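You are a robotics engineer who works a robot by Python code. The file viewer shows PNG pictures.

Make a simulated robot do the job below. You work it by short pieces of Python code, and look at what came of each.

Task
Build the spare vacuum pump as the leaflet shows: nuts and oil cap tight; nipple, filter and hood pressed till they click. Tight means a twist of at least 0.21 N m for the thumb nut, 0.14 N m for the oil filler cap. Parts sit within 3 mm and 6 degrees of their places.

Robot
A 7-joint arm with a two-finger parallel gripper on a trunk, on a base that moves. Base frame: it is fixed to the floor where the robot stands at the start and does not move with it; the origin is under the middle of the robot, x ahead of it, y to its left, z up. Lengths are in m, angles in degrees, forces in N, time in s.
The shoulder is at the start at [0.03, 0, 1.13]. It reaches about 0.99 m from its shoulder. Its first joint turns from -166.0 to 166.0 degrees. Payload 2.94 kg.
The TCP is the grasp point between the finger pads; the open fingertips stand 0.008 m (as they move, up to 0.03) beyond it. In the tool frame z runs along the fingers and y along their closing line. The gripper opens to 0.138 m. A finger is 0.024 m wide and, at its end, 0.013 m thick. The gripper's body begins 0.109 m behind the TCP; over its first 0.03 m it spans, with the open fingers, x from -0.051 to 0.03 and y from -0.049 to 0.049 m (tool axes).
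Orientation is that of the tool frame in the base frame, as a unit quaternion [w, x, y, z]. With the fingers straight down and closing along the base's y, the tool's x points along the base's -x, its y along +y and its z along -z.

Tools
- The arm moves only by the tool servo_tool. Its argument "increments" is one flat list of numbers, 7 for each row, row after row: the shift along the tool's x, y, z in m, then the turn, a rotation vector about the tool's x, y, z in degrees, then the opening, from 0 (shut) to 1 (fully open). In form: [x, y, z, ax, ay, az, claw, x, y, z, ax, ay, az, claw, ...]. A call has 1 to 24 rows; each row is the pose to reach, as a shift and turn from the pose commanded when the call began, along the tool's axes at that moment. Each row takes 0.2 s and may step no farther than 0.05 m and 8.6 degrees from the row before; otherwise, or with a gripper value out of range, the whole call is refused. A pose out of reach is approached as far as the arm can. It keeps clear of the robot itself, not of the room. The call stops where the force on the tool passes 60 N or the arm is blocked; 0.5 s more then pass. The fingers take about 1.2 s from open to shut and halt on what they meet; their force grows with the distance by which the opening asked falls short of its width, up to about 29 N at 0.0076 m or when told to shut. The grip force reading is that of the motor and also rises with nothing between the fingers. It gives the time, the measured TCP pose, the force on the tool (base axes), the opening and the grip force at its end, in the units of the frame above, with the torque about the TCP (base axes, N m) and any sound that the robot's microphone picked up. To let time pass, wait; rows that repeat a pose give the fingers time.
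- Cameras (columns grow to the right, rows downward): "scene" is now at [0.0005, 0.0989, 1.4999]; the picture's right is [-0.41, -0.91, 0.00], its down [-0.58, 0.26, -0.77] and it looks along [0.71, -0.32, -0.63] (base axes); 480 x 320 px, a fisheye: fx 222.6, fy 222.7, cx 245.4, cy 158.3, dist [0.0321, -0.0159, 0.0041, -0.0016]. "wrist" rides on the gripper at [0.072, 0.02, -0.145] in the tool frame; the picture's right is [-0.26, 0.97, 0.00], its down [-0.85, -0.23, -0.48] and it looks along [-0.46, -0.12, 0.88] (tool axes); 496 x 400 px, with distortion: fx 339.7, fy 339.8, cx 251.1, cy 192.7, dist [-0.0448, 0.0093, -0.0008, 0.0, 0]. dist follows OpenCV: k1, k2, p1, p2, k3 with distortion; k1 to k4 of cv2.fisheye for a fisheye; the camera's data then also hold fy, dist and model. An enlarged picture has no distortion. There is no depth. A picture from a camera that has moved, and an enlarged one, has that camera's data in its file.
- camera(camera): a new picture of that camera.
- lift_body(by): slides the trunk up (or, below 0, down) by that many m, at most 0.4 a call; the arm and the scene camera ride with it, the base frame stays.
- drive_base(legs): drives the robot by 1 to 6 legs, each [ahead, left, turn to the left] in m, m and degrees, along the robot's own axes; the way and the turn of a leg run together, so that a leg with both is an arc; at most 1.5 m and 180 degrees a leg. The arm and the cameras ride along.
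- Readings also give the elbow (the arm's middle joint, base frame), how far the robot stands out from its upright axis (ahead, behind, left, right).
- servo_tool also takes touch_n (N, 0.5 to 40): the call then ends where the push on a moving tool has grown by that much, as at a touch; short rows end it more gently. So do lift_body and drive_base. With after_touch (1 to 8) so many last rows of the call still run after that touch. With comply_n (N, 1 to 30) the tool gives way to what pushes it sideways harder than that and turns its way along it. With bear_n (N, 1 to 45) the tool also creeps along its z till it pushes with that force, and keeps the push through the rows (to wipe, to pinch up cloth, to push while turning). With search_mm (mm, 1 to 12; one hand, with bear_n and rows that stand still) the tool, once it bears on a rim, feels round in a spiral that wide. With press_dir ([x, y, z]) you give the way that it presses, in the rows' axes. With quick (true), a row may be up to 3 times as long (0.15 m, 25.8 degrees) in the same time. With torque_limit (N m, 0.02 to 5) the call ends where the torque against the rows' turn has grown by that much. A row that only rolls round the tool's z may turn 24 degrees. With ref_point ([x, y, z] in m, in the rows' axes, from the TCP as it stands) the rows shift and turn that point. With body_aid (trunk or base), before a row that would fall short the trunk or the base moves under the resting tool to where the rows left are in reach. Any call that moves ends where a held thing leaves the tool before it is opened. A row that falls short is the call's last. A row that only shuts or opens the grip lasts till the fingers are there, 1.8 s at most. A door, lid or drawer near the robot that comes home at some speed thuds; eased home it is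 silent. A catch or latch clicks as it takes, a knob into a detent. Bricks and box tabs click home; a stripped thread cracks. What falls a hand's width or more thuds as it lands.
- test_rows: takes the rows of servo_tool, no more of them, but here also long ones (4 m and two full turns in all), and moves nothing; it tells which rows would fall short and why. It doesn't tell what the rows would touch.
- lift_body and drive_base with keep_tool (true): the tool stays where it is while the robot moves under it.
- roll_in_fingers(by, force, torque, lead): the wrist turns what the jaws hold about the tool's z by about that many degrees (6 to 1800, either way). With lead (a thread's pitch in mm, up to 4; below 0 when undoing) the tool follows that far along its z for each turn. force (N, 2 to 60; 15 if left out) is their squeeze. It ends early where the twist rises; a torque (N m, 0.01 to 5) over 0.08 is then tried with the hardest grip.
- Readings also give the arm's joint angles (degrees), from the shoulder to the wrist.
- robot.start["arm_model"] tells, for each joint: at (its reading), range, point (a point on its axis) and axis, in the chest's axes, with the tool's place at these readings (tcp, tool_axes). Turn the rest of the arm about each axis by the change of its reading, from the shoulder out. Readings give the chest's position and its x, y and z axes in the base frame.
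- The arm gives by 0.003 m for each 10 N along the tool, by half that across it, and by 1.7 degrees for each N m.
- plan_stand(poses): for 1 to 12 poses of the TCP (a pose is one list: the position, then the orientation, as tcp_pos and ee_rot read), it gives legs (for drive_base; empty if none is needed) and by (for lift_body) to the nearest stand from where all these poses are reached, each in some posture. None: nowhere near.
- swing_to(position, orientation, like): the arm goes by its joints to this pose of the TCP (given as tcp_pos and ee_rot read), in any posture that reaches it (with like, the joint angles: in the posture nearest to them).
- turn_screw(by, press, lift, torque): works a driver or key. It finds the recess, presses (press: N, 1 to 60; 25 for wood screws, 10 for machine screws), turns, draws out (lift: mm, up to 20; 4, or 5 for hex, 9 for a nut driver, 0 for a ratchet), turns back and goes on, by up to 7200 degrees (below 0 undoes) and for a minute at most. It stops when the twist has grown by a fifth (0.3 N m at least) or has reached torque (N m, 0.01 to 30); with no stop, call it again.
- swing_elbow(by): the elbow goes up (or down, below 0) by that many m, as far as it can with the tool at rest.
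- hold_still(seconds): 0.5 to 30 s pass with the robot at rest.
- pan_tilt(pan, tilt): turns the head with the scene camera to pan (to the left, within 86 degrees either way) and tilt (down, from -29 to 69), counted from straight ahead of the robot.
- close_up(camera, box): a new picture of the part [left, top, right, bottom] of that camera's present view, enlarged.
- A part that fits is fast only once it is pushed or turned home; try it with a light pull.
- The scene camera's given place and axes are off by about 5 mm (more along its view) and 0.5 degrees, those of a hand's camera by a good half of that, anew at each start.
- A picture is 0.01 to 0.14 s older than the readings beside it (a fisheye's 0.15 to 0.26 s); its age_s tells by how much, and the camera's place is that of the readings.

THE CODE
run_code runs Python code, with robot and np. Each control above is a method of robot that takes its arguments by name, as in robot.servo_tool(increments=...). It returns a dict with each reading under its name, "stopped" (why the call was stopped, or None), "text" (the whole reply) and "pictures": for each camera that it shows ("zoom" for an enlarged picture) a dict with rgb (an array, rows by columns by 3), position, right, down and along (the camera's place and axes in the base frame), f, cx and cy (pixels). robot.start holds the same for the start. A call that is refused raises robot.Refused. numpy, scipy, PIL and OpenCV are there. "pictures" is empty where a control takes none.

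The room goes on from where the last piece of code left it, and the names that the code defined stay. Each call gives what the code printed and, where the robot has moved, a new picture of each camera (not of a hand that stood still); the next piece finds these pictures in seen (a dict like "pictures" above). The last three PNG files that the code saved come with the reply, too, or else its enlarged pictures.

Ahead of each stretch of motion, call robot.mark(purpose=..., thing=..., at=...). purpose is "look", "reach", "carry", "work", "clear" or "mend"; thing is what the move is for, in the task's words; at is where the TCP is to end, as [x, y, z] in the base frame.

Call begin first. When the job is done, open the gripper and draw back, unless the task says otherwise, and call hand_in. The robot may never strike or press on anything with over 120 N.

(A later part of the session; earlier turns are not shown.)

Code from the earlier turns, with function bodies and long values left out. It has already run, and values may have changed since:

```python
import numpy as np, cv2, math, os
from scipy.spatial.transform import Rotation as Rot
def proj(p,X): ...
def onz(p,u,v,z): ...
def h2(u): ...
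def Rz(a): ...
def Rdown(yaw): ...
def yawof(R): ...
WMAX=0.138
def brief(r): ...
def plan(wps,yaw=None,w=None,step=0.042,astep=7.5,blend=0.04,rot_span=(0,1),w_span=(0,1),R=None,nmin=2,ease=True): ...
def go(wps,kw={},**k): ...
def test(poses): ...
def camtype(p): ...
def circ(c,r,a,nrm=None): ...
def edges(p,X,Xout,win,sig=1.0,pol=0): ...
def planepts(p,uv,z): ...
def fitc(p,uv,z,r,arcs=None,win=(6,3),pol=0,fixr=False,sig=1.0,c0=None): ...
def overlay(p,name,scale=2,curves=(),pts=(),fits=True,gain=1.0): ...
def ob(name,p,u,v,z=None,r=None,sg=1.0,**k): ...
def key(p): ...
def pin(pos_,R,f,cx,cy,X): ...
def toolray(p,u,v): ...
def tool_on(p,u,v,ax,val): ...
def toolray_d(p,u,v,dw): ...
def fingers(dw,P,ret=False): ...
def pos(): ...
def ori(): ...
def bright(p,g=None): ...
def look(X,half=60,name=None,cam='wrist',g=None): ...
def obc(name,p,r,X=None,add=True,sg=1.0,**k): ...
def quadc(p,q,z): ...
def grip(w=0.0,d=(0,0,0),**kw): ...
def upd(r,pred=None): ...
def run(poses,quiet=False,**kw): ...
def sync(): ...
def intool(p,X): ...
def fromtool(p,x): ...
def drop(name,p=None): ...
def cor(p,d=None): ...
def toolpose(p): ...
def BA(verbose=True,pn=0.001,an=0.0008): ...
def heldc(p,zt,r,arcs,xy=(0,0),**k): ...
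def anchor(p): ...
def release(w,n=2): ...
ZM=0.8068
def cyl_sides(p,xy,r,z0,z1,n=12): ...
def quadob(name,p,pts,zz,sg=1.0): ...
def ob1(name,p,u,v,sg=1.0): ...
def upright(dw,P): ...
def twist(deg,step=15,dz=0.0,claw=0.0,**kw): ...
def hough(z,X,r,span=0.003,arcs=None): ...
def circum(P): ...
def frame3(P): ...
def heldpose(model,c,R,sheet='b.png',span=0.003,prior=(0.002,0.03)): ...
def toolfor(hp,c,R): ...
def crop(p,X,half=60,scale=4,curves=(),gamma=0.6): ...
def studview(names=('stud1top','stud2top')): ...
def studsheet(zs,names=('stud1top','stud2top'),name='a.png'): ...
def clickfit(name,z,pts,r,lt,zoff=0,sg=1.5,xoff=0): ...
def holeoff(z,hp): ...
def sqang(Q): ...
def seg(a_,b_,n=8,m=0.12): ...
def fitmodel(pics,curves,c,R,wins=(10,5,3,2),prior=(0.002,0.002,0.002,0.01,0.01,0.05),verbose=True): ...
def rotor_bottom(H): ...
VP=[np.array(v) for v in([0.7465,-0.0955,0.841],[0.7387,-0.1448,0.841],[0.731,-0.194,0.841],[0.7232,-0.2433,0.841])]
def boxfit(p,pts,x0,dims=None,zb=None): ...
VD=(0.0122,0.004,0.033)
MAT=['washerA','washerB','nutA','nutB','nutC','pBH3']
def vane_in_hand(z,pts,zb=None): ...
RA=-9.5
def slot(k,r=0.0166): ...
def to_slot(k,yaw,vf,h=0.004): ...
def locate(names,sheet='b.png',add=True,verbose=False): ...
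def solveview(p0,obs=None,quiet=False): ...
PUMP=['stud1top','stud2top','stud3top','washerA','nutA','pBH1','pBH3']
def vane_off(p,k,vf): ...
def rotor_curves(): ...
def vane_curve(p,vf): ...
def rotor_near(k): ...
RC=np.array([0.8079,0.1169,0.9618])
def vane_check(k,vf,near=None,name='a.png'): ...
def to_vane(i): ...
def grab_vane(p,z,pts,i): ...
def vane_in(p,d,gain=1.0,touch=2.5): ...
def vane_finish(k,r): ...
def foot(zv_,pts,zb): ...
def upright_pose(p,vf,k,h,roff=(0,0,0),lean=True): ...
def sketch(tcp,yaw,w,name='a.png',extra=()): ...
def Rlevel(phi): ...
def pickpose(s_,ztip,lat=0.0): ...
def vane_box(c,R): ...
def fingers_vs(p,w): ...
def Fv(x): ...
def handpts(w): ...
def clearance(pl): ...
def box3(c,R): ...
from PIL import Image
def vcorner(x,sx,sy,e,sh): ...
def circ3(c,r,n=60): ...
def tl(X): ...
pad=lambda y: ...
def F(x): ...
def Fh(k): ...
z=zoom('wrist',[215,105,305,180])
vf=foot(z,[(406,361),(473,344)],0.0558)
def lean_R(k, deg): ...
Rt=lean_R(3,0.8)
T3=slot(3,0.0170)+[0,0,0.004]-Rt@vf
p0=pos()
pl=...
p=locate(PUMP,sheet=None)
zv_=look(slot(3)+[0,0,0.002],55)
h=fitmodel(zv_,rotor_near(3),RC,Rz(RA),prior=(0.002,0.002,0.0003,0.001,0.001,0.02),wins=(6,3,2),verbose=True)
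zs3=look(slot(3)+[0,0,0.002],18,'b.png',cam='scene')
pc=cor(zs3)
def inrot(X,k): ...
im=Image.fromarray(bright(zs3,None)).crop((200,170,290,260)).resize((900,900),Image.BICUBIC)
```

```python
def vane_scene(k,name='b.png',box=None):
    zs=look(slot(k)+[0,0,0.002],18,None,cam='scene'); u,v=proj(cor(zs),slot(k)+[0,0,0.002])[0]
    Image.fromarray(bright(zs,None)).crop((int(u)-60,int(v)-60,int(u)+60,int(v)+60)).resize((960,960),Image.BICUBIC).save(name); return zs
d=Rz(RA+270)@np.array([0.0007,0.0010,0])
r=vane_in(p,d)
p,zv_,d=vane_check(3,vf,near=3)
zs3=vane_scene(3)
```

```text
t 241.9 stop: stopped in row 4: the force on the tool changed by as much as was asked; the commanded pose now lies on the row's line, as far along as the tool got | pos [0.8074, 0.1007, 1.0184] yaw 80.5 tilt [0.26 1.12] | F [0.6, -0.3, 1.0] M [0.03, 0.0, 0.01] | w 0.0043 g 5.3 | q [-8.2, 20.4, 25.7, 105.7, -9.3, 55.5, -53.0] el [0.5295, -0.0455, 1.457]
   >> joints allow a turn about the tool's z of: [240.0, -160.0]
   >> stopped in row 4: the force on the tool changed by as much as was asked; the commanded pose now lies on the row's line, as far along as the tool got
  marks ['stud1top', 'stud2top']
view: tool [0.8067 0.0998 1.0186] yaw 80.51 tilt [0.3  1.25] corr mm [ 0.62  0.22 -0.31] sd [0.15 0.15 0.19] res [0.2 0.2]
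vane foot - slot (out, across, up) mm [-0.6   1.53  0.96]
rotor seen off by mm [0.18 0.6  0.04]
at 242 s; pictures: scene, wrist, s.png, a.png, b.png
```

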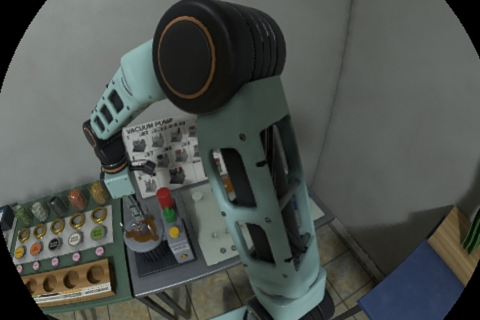

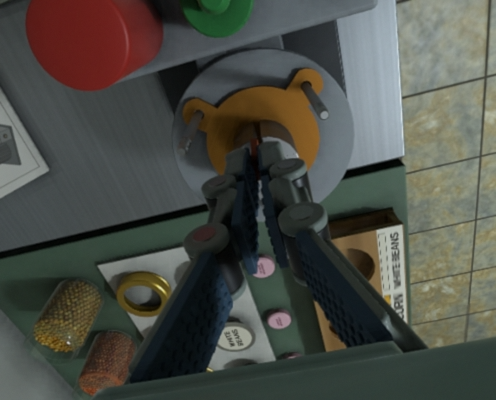

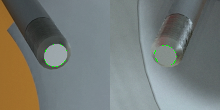

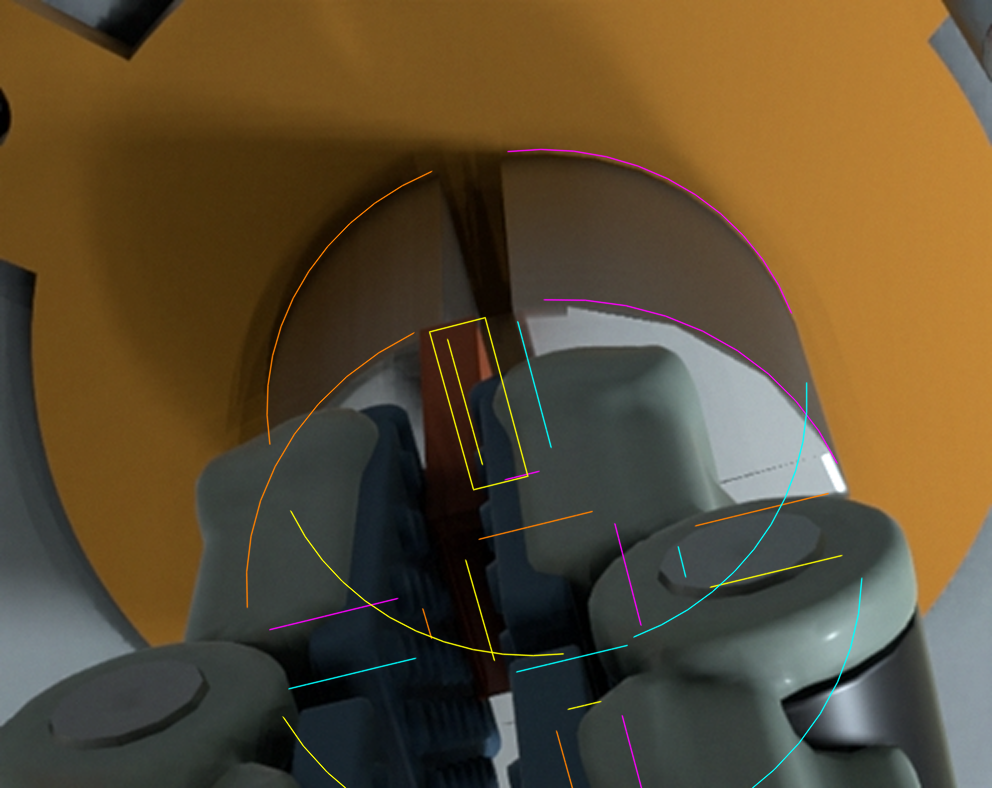

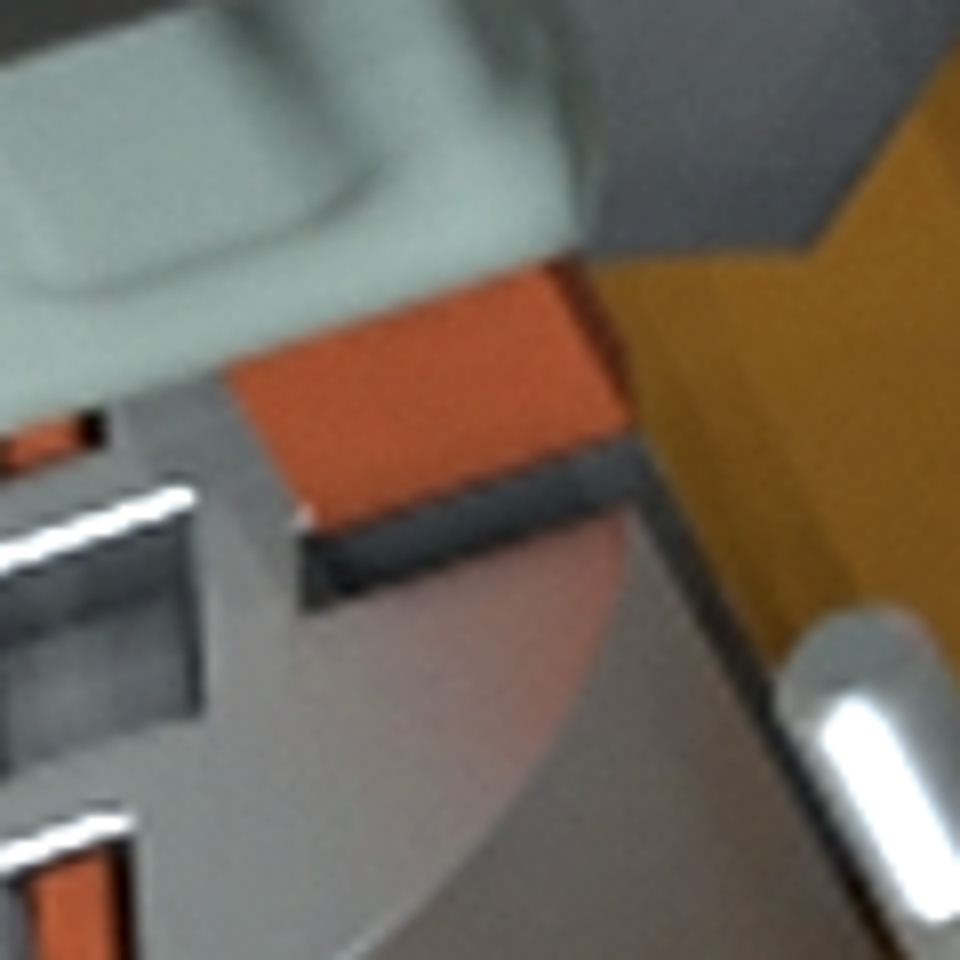

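```python
anchor(p); b=pos(); dd=Rz(RA+270)@np.array([0.0006,-0.0022,0])
r=run([(b+dd*f,ori(),0) for f in (0.35,0.7,1,1)],bear_n=2)
p,zv_,d=vane_check(3,vf,near=3)
zs3=vane_scene(3)
```

```text
t 243.0 stop: None | pos [0.8046, 0.1002, 1.0146] yaw 80.5 tilt [0.26 1.12] | F [0.5, -0.8, 0.2] M [0.02, 0.02, 0.03] | w 0.0043 g 4.6 | q [-8.1, 20.2, 25.7, 106.4, -9.3, 54.9, -52.9] el [0.5251, -0.0478, 1.4564]
   >> joints allow a turn about the tool's z of: [240.0, -160.0]
  marks ['stud1top', 'stud2top']
view: tool [0.804  0.0994 1.016 ] yaw 80.50 tilt [0.44 1.2 ] corr mm [-0.11 -0.09 -0.47] sd [0.15 0.15 0.19] res [0.6 0.7]
vane foot - slot (out, across, up) mm [ 0.31 -0.93 -1.64]
rotor seen off by mm [ 0.22  0.33 -0.01]
at 243 s; pictures: scene, wrist, s.png, a.png, b.png
```

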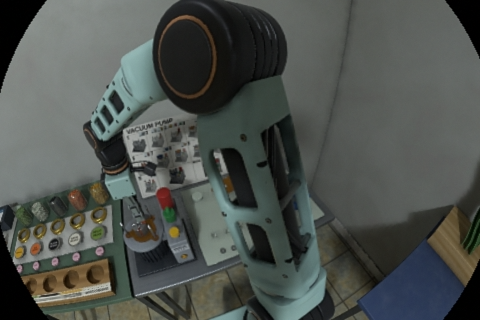

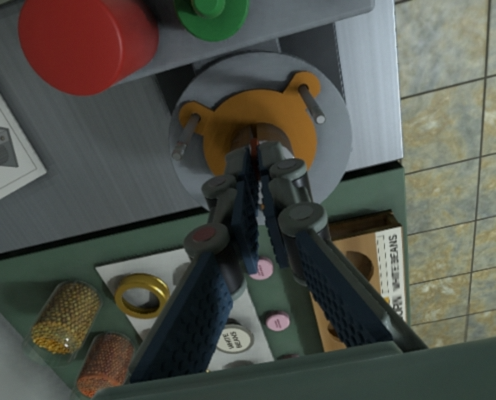

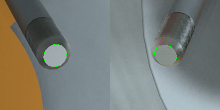

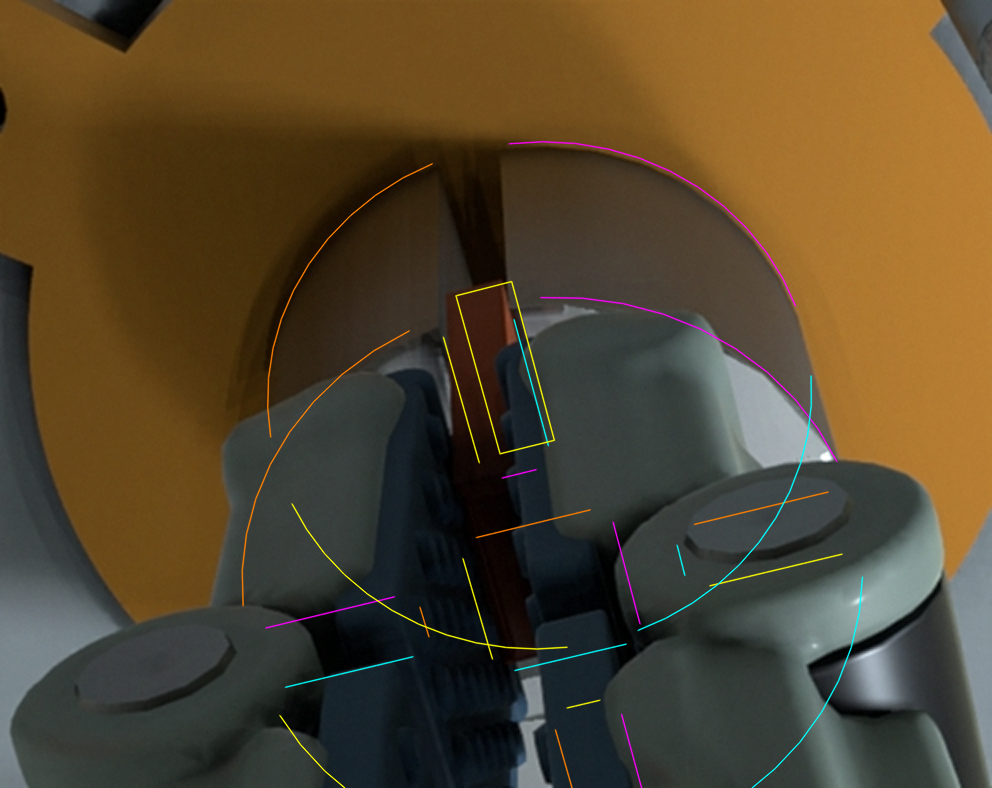

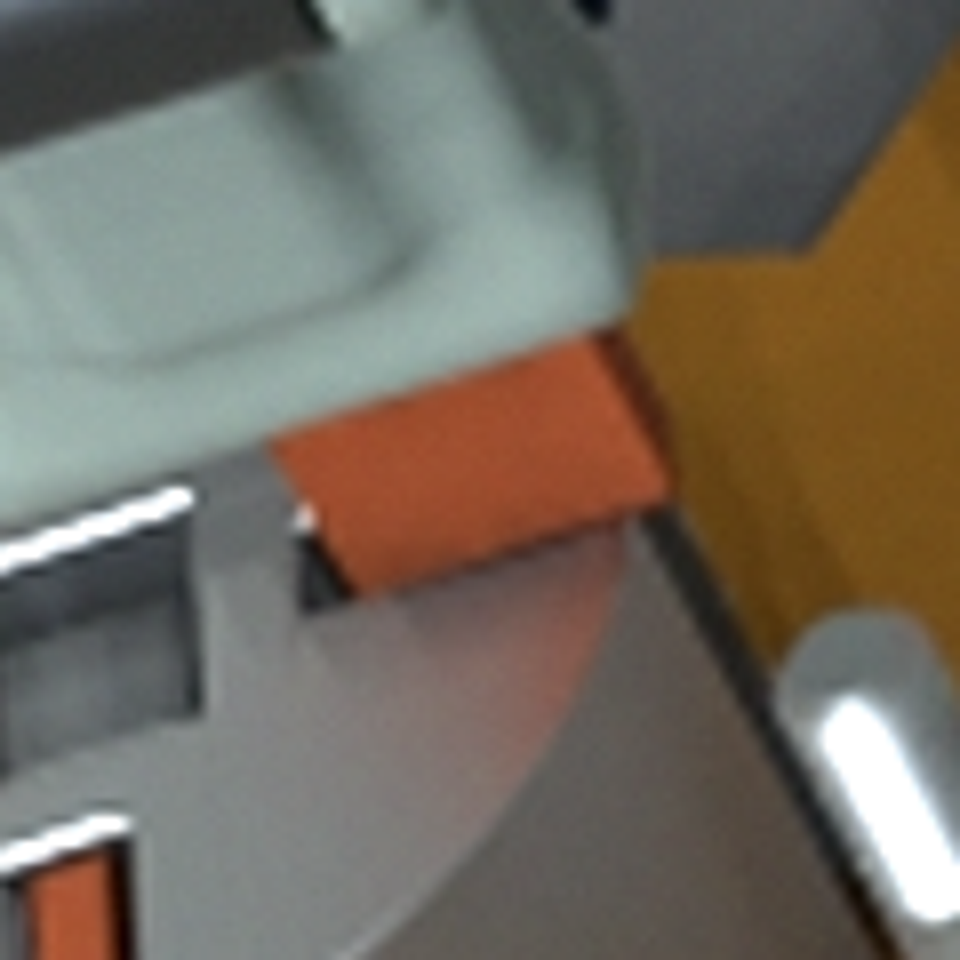

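```python
vf=np.array([0.0002,-0.0003,0.0562])
anchor(p); b=pos()-Rz(RA+270)@np.array([0.0003,0.0,0]); zend=RC[2]+0.0316
r=run([([b[0],b[1],q],ori(),0) for q in list(np.arange(b[2]-0.003,zend+0.002,-0.0045))+[zend]],touch_n=3)
p,zv_,d=vane_check(3,vf,near=3)
zs3=vane_scene(3)
r=robot.hold_still(seconds=0.5) if False else None
```

```text
t 244.4 stop: None | pos [0.8048, 0.0986, 0.9926] yaw 80.5 tilt [0.26 1.12] | F [-0.8, 0.2, 0.4] M [0.02, 0.0, -0.02] | w 0.0043 g 5.3 | q [-8.7, 22.1, 25.1, 107.9, -10.5, 51.7, -52.0] el [0.5399, -0.0432, 1.4551]
   >> joints allow a turn about the tool's z of: [280.0, -160.0]
  marks ['stud1top', 'stud2top', 'stud3top']
view: tool [0.8042 0.0993 0.994 ] yaw 80.47 tilt [0.32 1.2 ] corr mm [-0.3   0.75 -0.49] sd [0.13 0.13 0.12] res [0.2 0.5 0.3]
vane foot - slot (out, across, up) mm [  0.32  -0.32 -23.96]
rotor seen off by mm [-0.11  0.35  0.02]
at 244 s; pictures: scene, wrist, s.png, a.png, b.png
```

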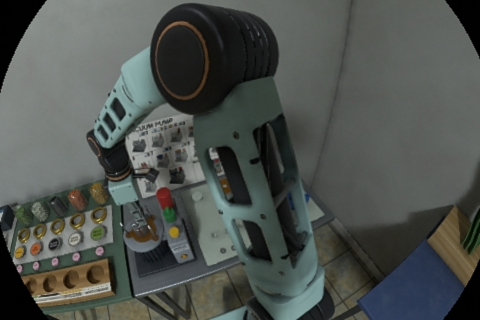

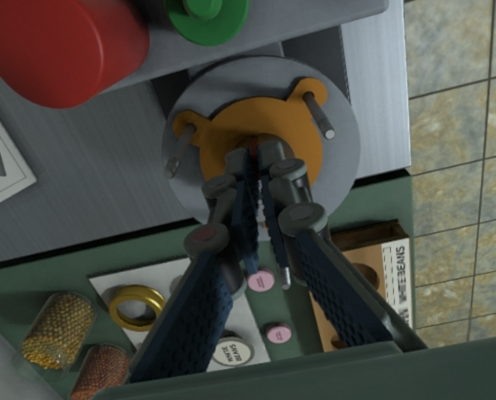

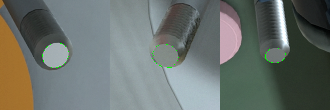

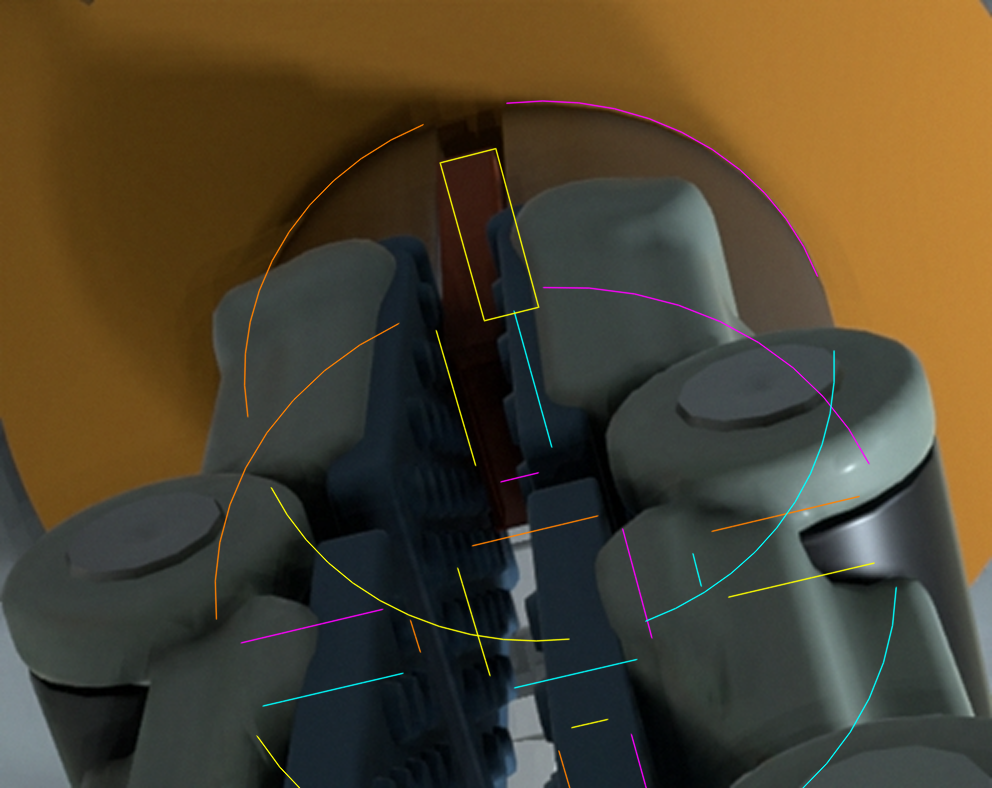

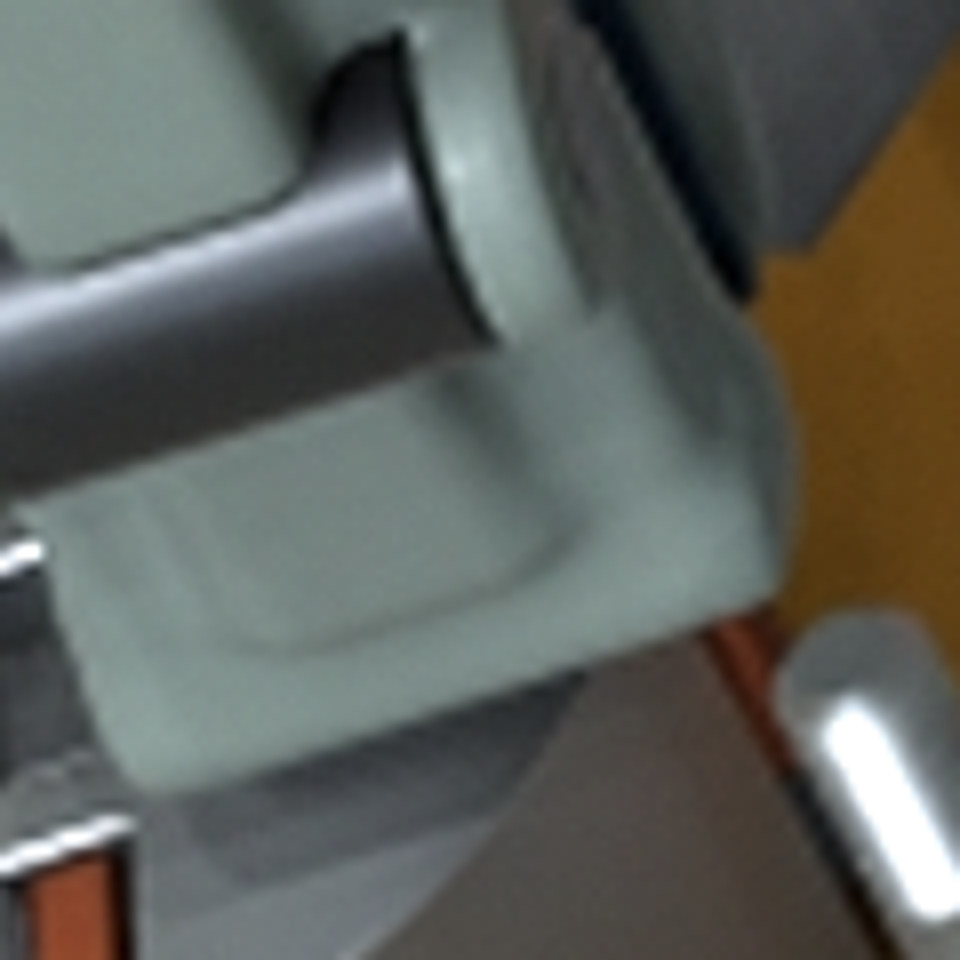

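```python
anchor(p); robot.mark(purpose='clear',thing='vane',at=list(pos()+[0,0,0.05])); r=grip(0.011)
z=look(slot(3)-[0,0,0.004],50,'a.png')
zs3=look(slot(3)+[0,0,0.002],18,'b.png',cam='scene')
```

```text
t 245.0 stop: None | pos [0.8047, 0.0986, 0.9927] yaw 80.5 tilt [0.26 1.12] | F [0.4, -0.3, 0.4] M [0.0, -0.03, 0.03] | w 0.011 g 0.1 | q [-8.7, 22.1, 25.1, 107.9, -10.5, 51.7, -52.0] el [0.5399, -0.0432, 1.4551]
   >> mean force: [0.23, -0.3, 0.29]
   >> joints allow a turn about the tool's z of: [280.0, -160.0]
at 245 s; pictures: scene, wrist, a.png, b.png
```

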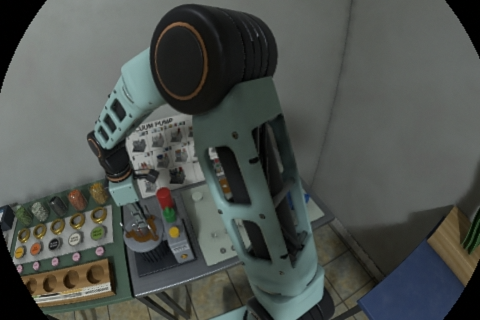

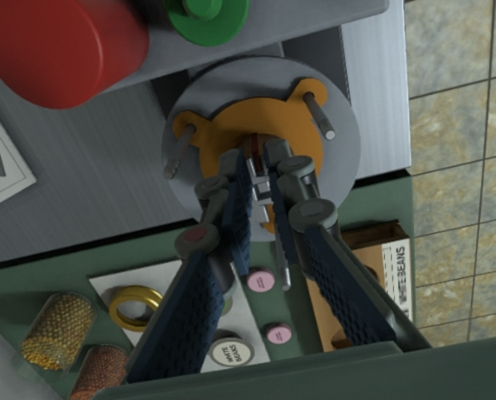

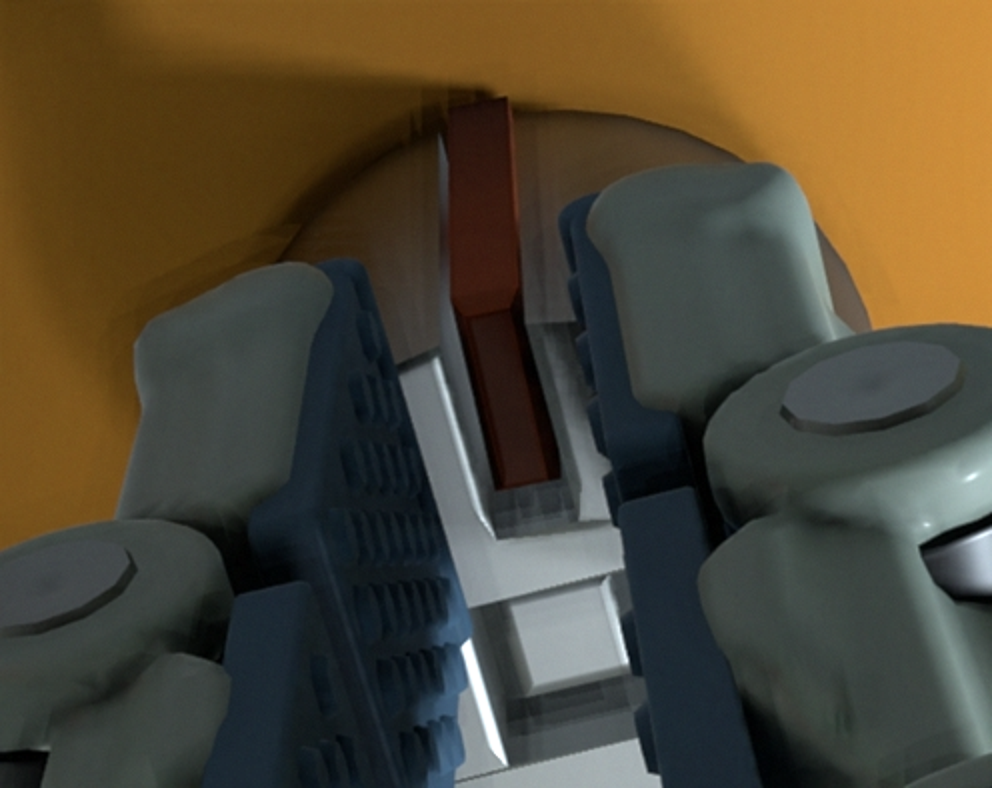

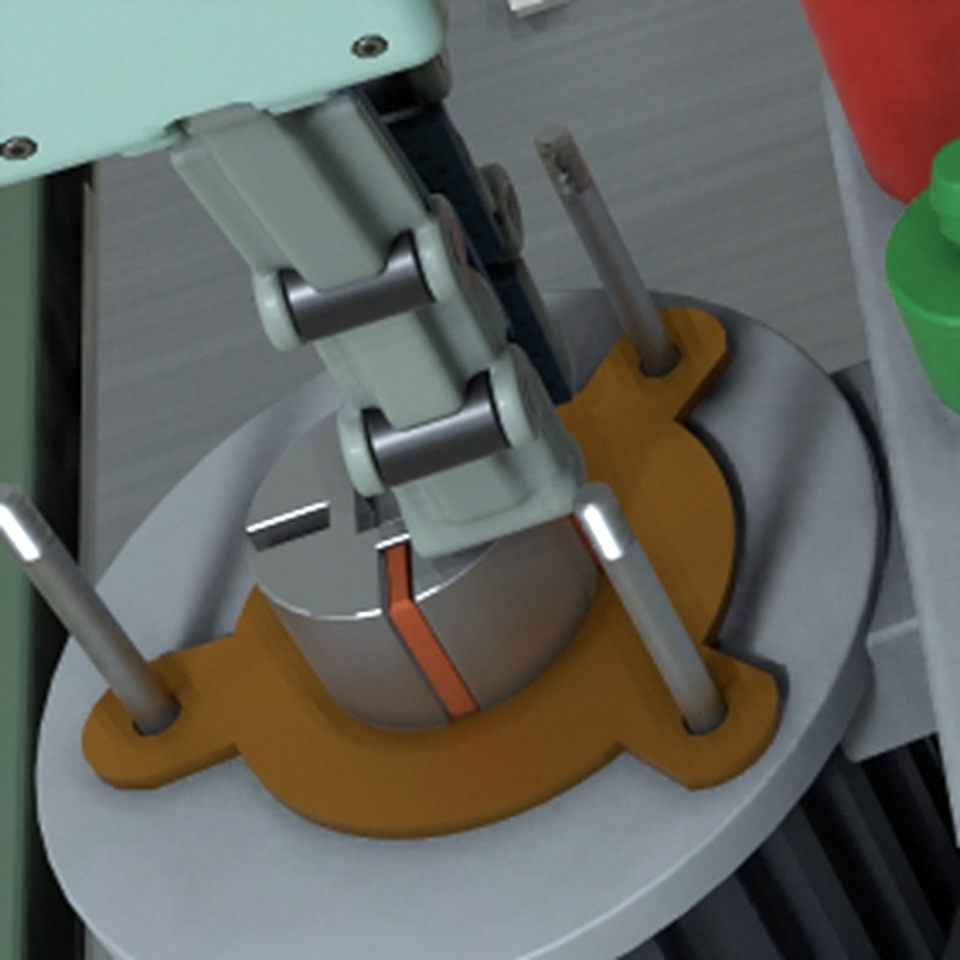

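```python
pc=cor(z)
for nm,(u,v),zz in [('foot outer L',(447,107),0.9272),('foot outer R',(509,97),0.9272),('slot inner L',(497,538),RC[2]),('slot inner R',(581,519),RC[2]),('top inner L',(497,490),0.9602),('top inner R',(548,481),0.9602),('top outer L',(465,317),0.9602),('rotor foot',(545,110),0.9272)]:
    print(nm,inrot(onz(pc,h2(u),h2(v),zz),3))
```

```text
foot outer L [ 23.93   0.92 -34.6 ]
foot outer R [ 23.53  -3.2  -34.6 ]
slot inner L [9.27 1.86 0.  ]
slot inner R [ 9.2  -3.21  0.  ]
top inner L [11.55  1.24 -1.6 ]
top inner R [11.34 -1.8  -1.6 ]
top outer L [22.66  0.25 -1.6 ]
rotor foot [ 22.05  -5.27 -34.6 ]
at 245 s; pictures: none, as the robot has not moved
```

```python
out3=Rz(RA+270)@np.array([1.,0,0]); acr3=Rz(RA+270)@np.array([0,1.,0])
RCs=RC+[0,0.0004,0]
def at3(r,z_): q=RCs+out3*r-acr3*0.0005; return np.array([q[0],q[1],z_])
R3=Rdown(RA+90)
robot.mark(purpose='work',thing='vane',at=list(at3(0.0345,0.9695)))
p0=pos()
r=go([at3(0.030,0.998),at3(0.0415,0.997),at3(0.0405,0.9695)],R=R3,w=0.0,blend=[0.005,0.006],w_span=(0.0,0.6),step=0.014)
p=locate(PUMP,sheet=None); print(inrot(toolpose(p)[0],3))
zs3=look(slot(3)+[0,-0.01,-0.012],18,'b.png',cam='scene')
```

```text
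t 246.6 stop: None | pos [0.7998, 0.0768, 0.9665] yaw 80.5 tilt [-0.09 -0.07] | F [0.7, 0.1, 0.0] M [0.01, -0.01, -0.01] | w 0.0001 g 21.0 | q [-7.9, 23.3, 23.7, 110.9, -12.4, 48.3, -52.5] el [0.5435, -0.0458, 1.4473]
   >> joints allow a turn about the tool's z of: [290.0, -160.0]
  marks ['stud1top', 'stud2top', 'stud3top']
view: tool [0.7998 0.0778 0.9679] yaw 80.60 tilt [-0.01  0.01] corr mm [ 0.21 -0.39  0.13] sd [0.12 0.1  0.11] res [0.2 0.2 0.3]
[39.9  -1.56  6.11]
at 247 s; pictures: scene, wrist, s.png, b.png
```

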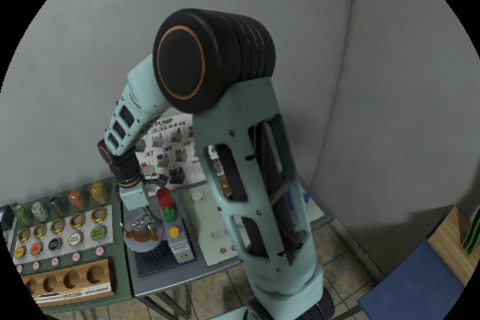

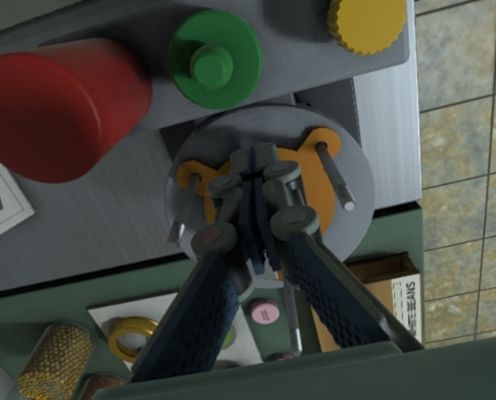

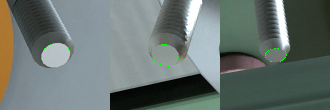

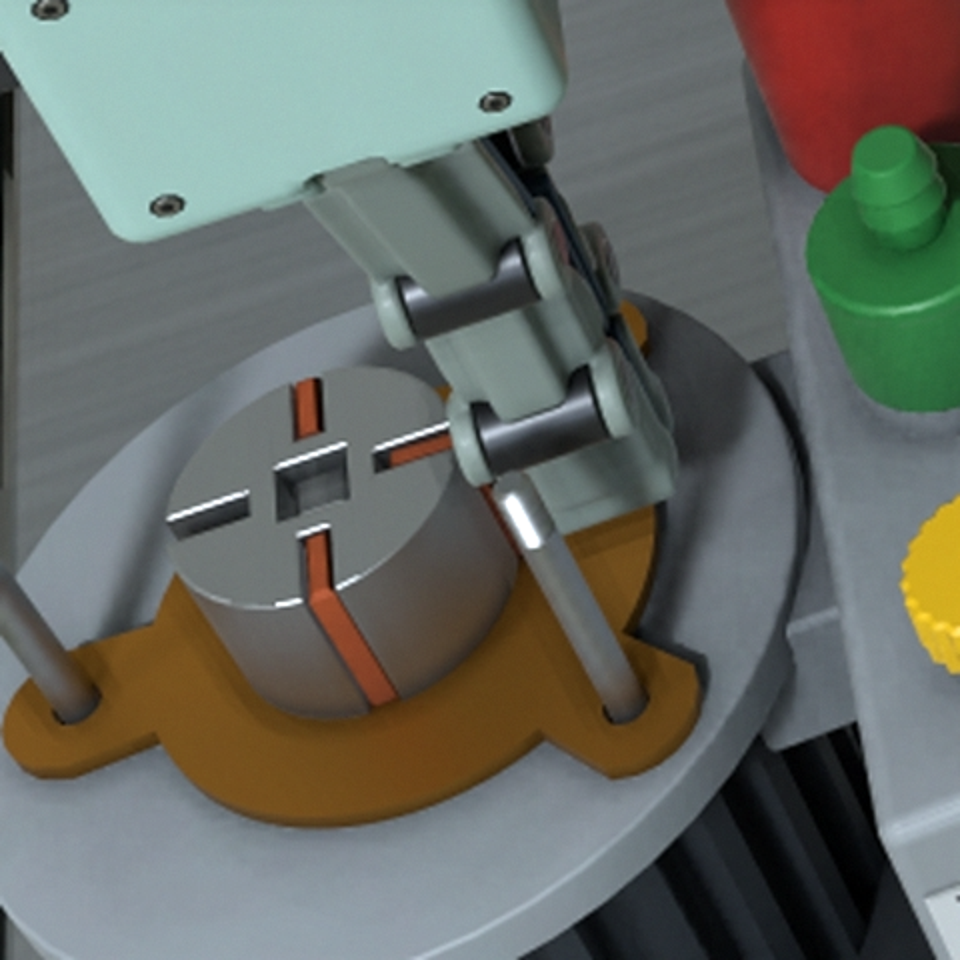

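```python
anchor(p); b=pos()
r=run([(b-out3*q+acr3*min(q/0.003,1)*0.0008+[0,0,0.0005],ori(),0) for q in (0.002,0.0035,0.0047,0.0057,0.0065)],touch_n=2.5)
p=locate(PUMP,sheet=None); print(inrot(toolpose(p)[0],3))
zs3=vane_scene(3)
```

```text
t 247.9 stop: None | pos [0.8015, 0.083, 0.969] yaw 80.5 tilt [-0.09 -0.07] | F [-0.3, -0.9, 0.3] M [-0.01, -0.02, -0.01] | w 0.0001 g 22.8 | q [-8.5, 23.7, 23.8, 110.1, -12.5, 48.8, -51.7] el [0.5461, -0.0454, 1.4489]
   >> joints allow a turn about the tool's z of: [280.0, -160.0]
  marks ['stud1top', 'stud2top', 'stud3top']
view: tool [0.8019 0.0829 0.9691] yaw 80.54 tilt [-0.   -0.04] corr mm [-0.15  0.34  0.64] sd [0.12 0.1  0.11] res [0.5 0.5 0.5]
[34.53 -0.35  7.35]
at 248 s; pictures: scene, wrist, s.png, b.png
```

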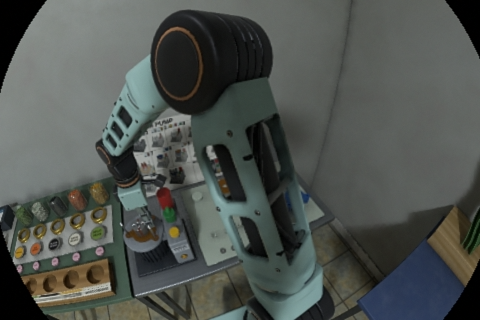

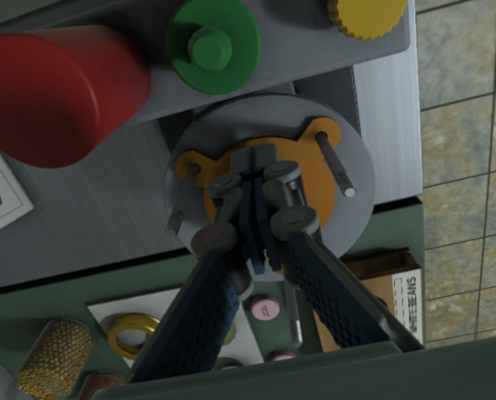

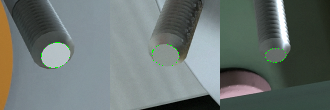

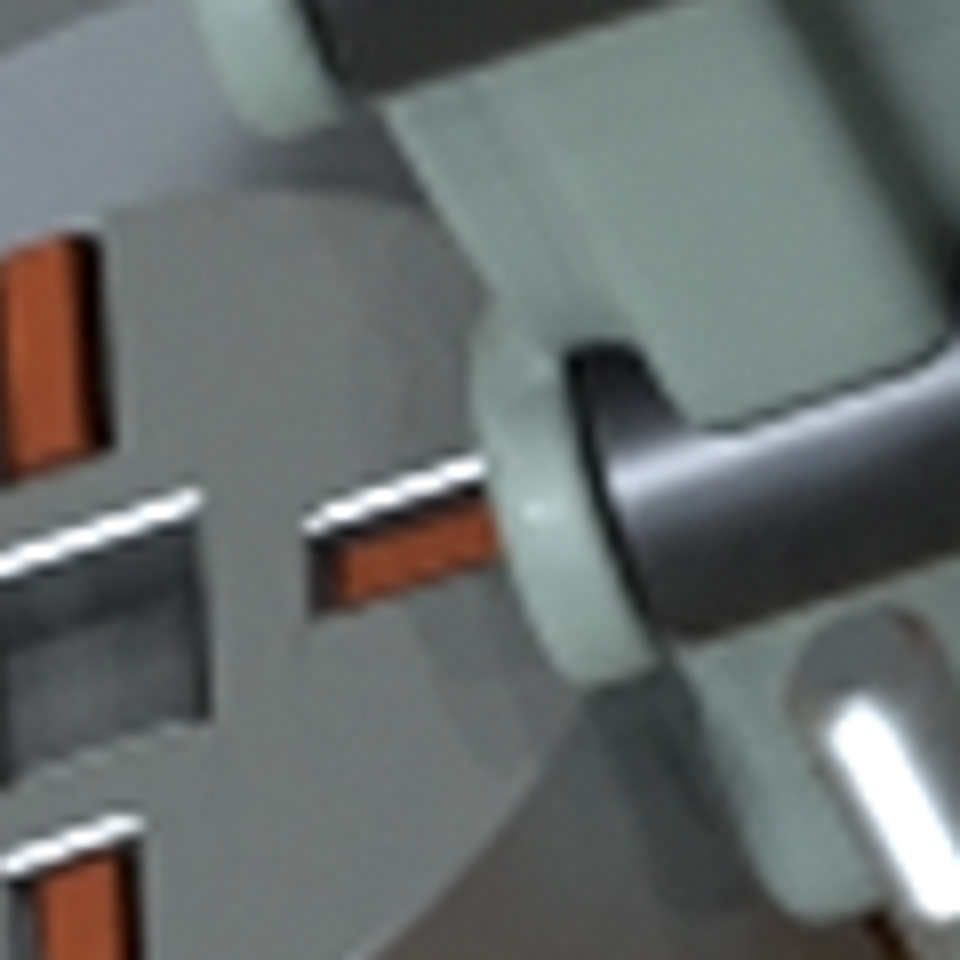

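```python
anchor(p); V=VP[3]; p0=pos(); p1=p0+out3*0.007
robot.mark(purpose='reach',thing='vane',at=[V[0],V[1],0.863])
pl=plan([p1,[p1[0],p1[1],1.062],[0.755,-0.10,1.048],[V[0],V[1],0.93],[V[0],V[1],0.865]],yaw=-8.9,w=0.018,w_span=(0.25,0.6),rot_span=(0.2,0.8),blend=[0.004,0.022,0.05,0.025])
pl=[(p0+out3*0.004,ori(),0)]+pl
for P_,R__,c in pl[:8]: print(np.round(P_,4),round(yawof(R__),1))
r=run(pl)
p=locate(MAT,sheet=None); z=look(V-[0,0,0.012],42,'a.png')
zs3=look(slot(3)+[0,0.01,-0.005],18,'b.png',cam='scene')
```

```text
[0.8012 0.079  0.9691] 80.5
[0.8007 0.0762 0.9729] 80.5
[0.8007 0.076  0.993 ] 80.5
[0.8007 0.076  1.0187] 80.5
[0.8006 0.0756 1.0444] 80.5
[0.7959 0.0576 1.0592] 79.6
[0.7895 0.0328 1.0586] 72.2
[0.783  0.008  1.0566] 64.8
t 253.0 stop: None | pos [0.7229, -0.2417, 0.8659] yaw -8.9 tilt [-0.12 -0.11] | F [0.3, 0.4, 0.3] M [0.0, 0.0, 0.0] | w 0.0185 g 0.1 | q [17.5, 28.2, -0.4, 123.9, -0.2, 28.0, -18.6] el [0.5523, -0.1493, 1.4284]
   >> joints allow a turn about the tool's z of: [250.0, -210.0]
  marks ['nutA', 'nutC']
view: tool [ 0.7227 -0.2415  0.8662] yaw -8.97 tilt [-0.18 -0.26] corr mm [-0.58 -0.09 -0.12] sd [0.19 0.17 0.13] res [0.5 0.4]
at 253 s; pictures: scene, wrist, s.png, a.png, b.png
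```

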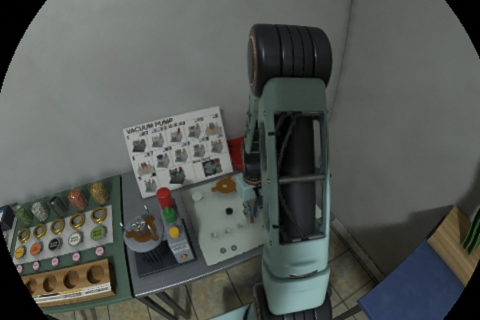

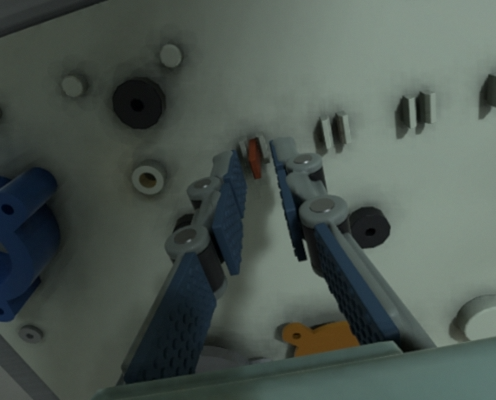

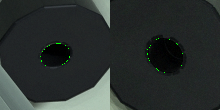

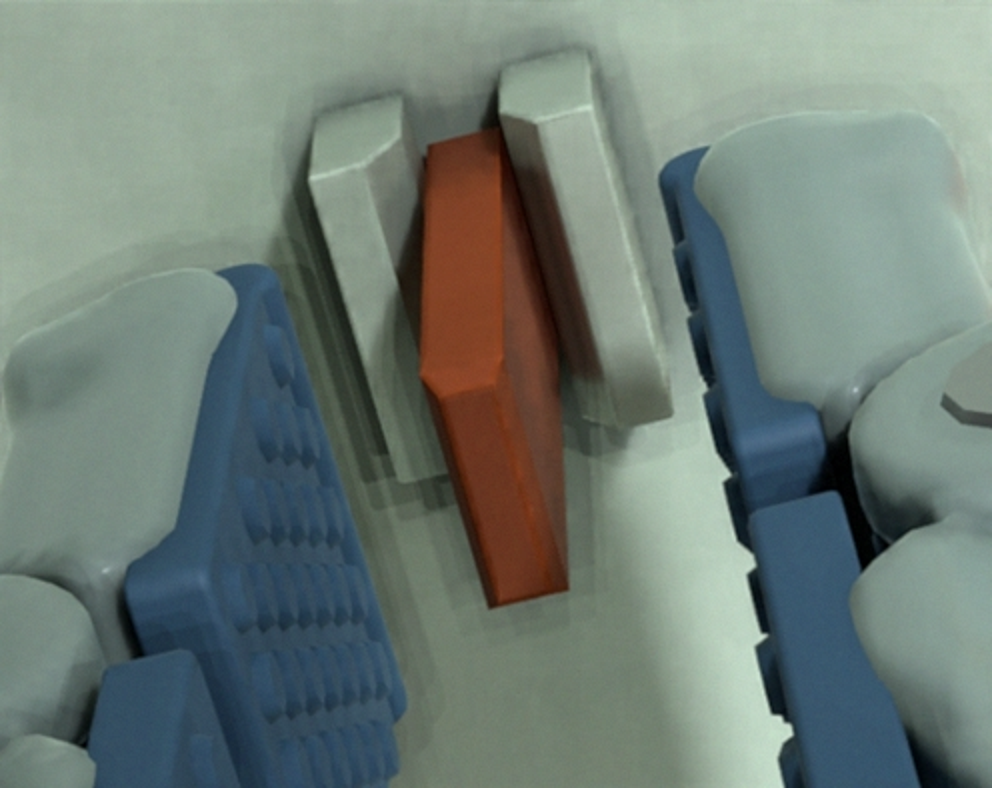

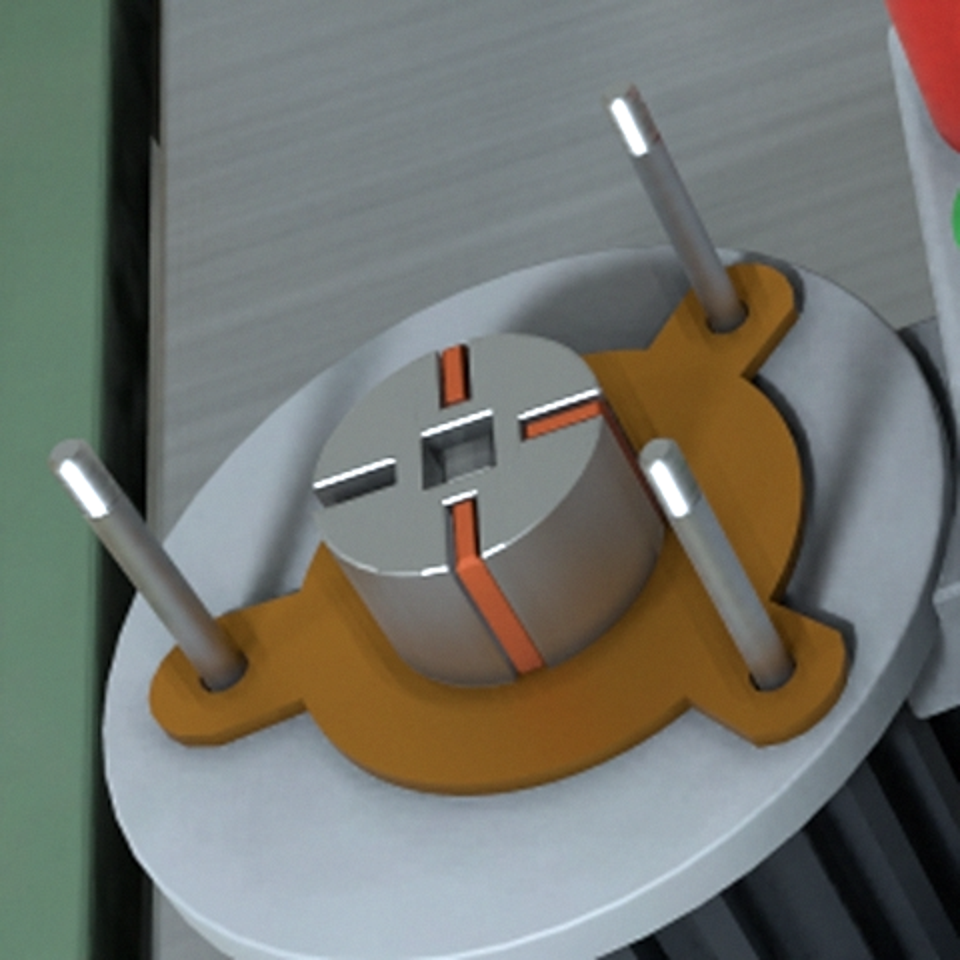

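```python
pts=[(-1,-1,1,421,377),(-1,1,1,503,357),(1,1,1,569,589),(1,-1,1,489,609),(-1,-1,0,428,146),(-1,1,0,500,128)]
x=boxfit(z,pts,VP[3],dims=VD); V=np.array([x[0],x[1],0.841]); print(V,intool(p,V)*1e3)
```

```text
[ 723.04 -243.42   -8.71] [-0.2  1.1  0.3  0.7 -0.  -0.6 -0.4 -0.8  0.3 -0.2  0.1 -0.4]
[ 0.723  -0.2434  0.841 ] [-0.7398 -1.6831 25.2015]
at 253 s; pictures: none, as the robot has not moved
```

```python
anchor(p); tg=np.array([V[0]+0.0003,V[1],0.8638]); R=Rdown(-8.8)
r=run([(tg,R,0.0135/WMAX),(tg,R,0.009/WMAX)])
p=locate(MAT,sheet=None); z=look(V-[0,0,0.012],42,'a.png'); print(intool(p,V)*1e3)
```

```text
t 253.5 stop: None | pos [0.7237, -0.2448, 0.8629] yaw -9.1 tilt [-0.24 -0.1 ] | F [0.8, -0.2, -1.5] M [0.0, 0.01, 0.03] | w 0.0083 g 0.1 | q [17.9, 28.7, -0.3, 123.5, -0.2, 27.9, -19.0] el [0.5553, -0.1501, 1.4311]
   >> joints allow a turn about the tool's z of: [250.0, -210.0]
  marks ['nutA', 'nutC']
view: tool [ 0.723  -0.2441  0.8644] yaw -9.03 tilt [-0.2 -0.3] corr mm [ 0.68  0.78 -0.13] sd [0.19 0.17 0.13] res [0.3 0.2]
[-0.0073  0.8556 23.3985]
at 254 s; pictures: scene, wrist, s.png, a.png
```

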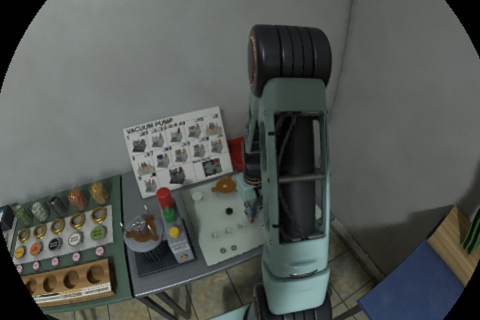

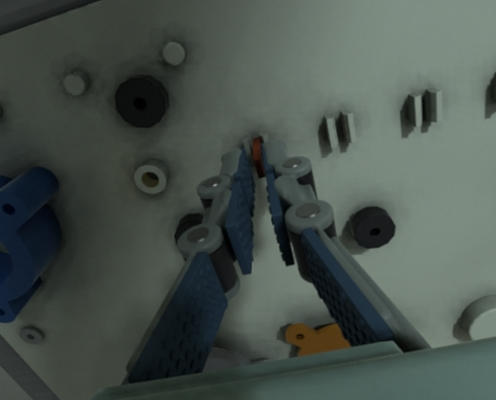

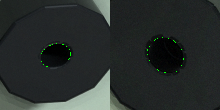

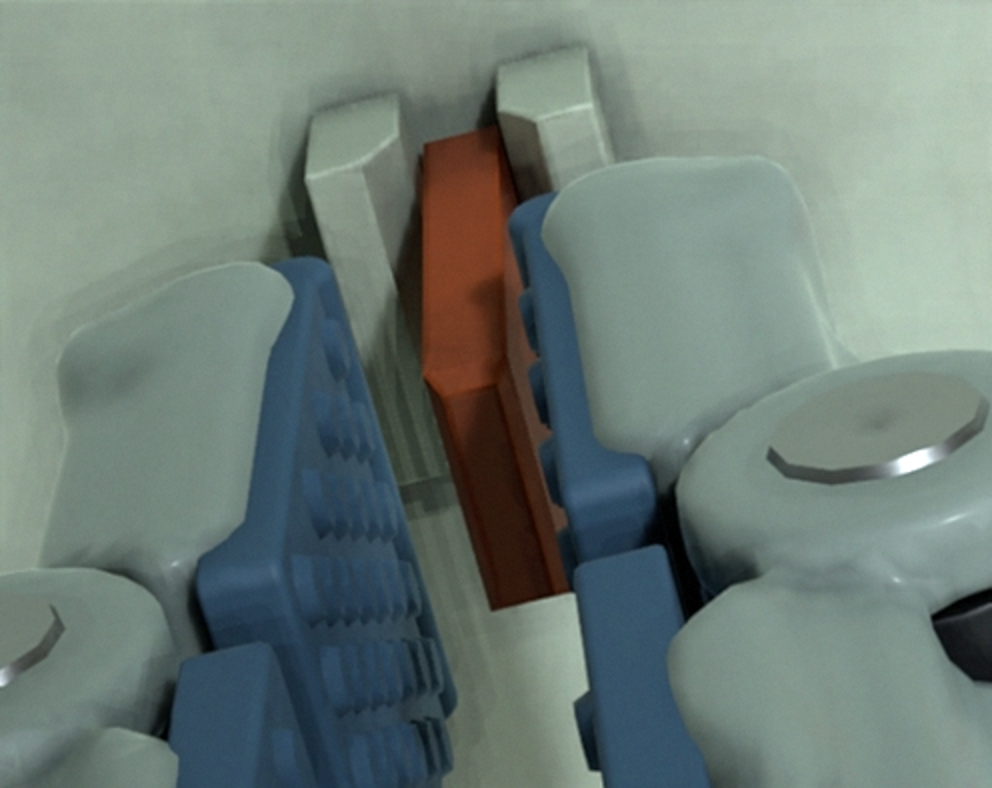

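```python
anchor(p); tg=pos()+ori()@[0,0.0006,0.0005]; R=ori()
r=run([(tg,R,0.0055/WMAX),(tg,R,0)])
p=locate(MAT,sheet=None); z=look(V-[0,0,0.012],42,'a.png'); print(intool(p,V)*1e3, toolpose(p)[0][2]-ZM)
```

```text
t 254.5 stop: None | pos [0.7244, -0.2424, 0.8635] yaw -8.9 tilt [-0.12 -0.11] | F [0.4, -0.8, 0.2] M [-0.03, 0.0, 0.02] | w 0.0041 g 26.9 | q [17.7, 28.7, -0.3, 123.6, -0.2, 27.7, -18.9] el [0.5549, -0.1523, 1.43]
   >> joints allow a turn about the tool's z of: [250.0, -210.0]
  marks ['nutA', 'nutC']
view: tool [ 0.7232 -0.2433  0.8636] yaw -8.98 tilt [-0.12 -0.34] corr mm [-0.86  0.59 -0.1 ] sd [0.19 0.17 0.13] res [0.2 0.1]
[ 0.0744  0.0353 22.622 ] 0.05682172821116027
at 255 s; pictures: scene, wrist, s.png, a.png
```

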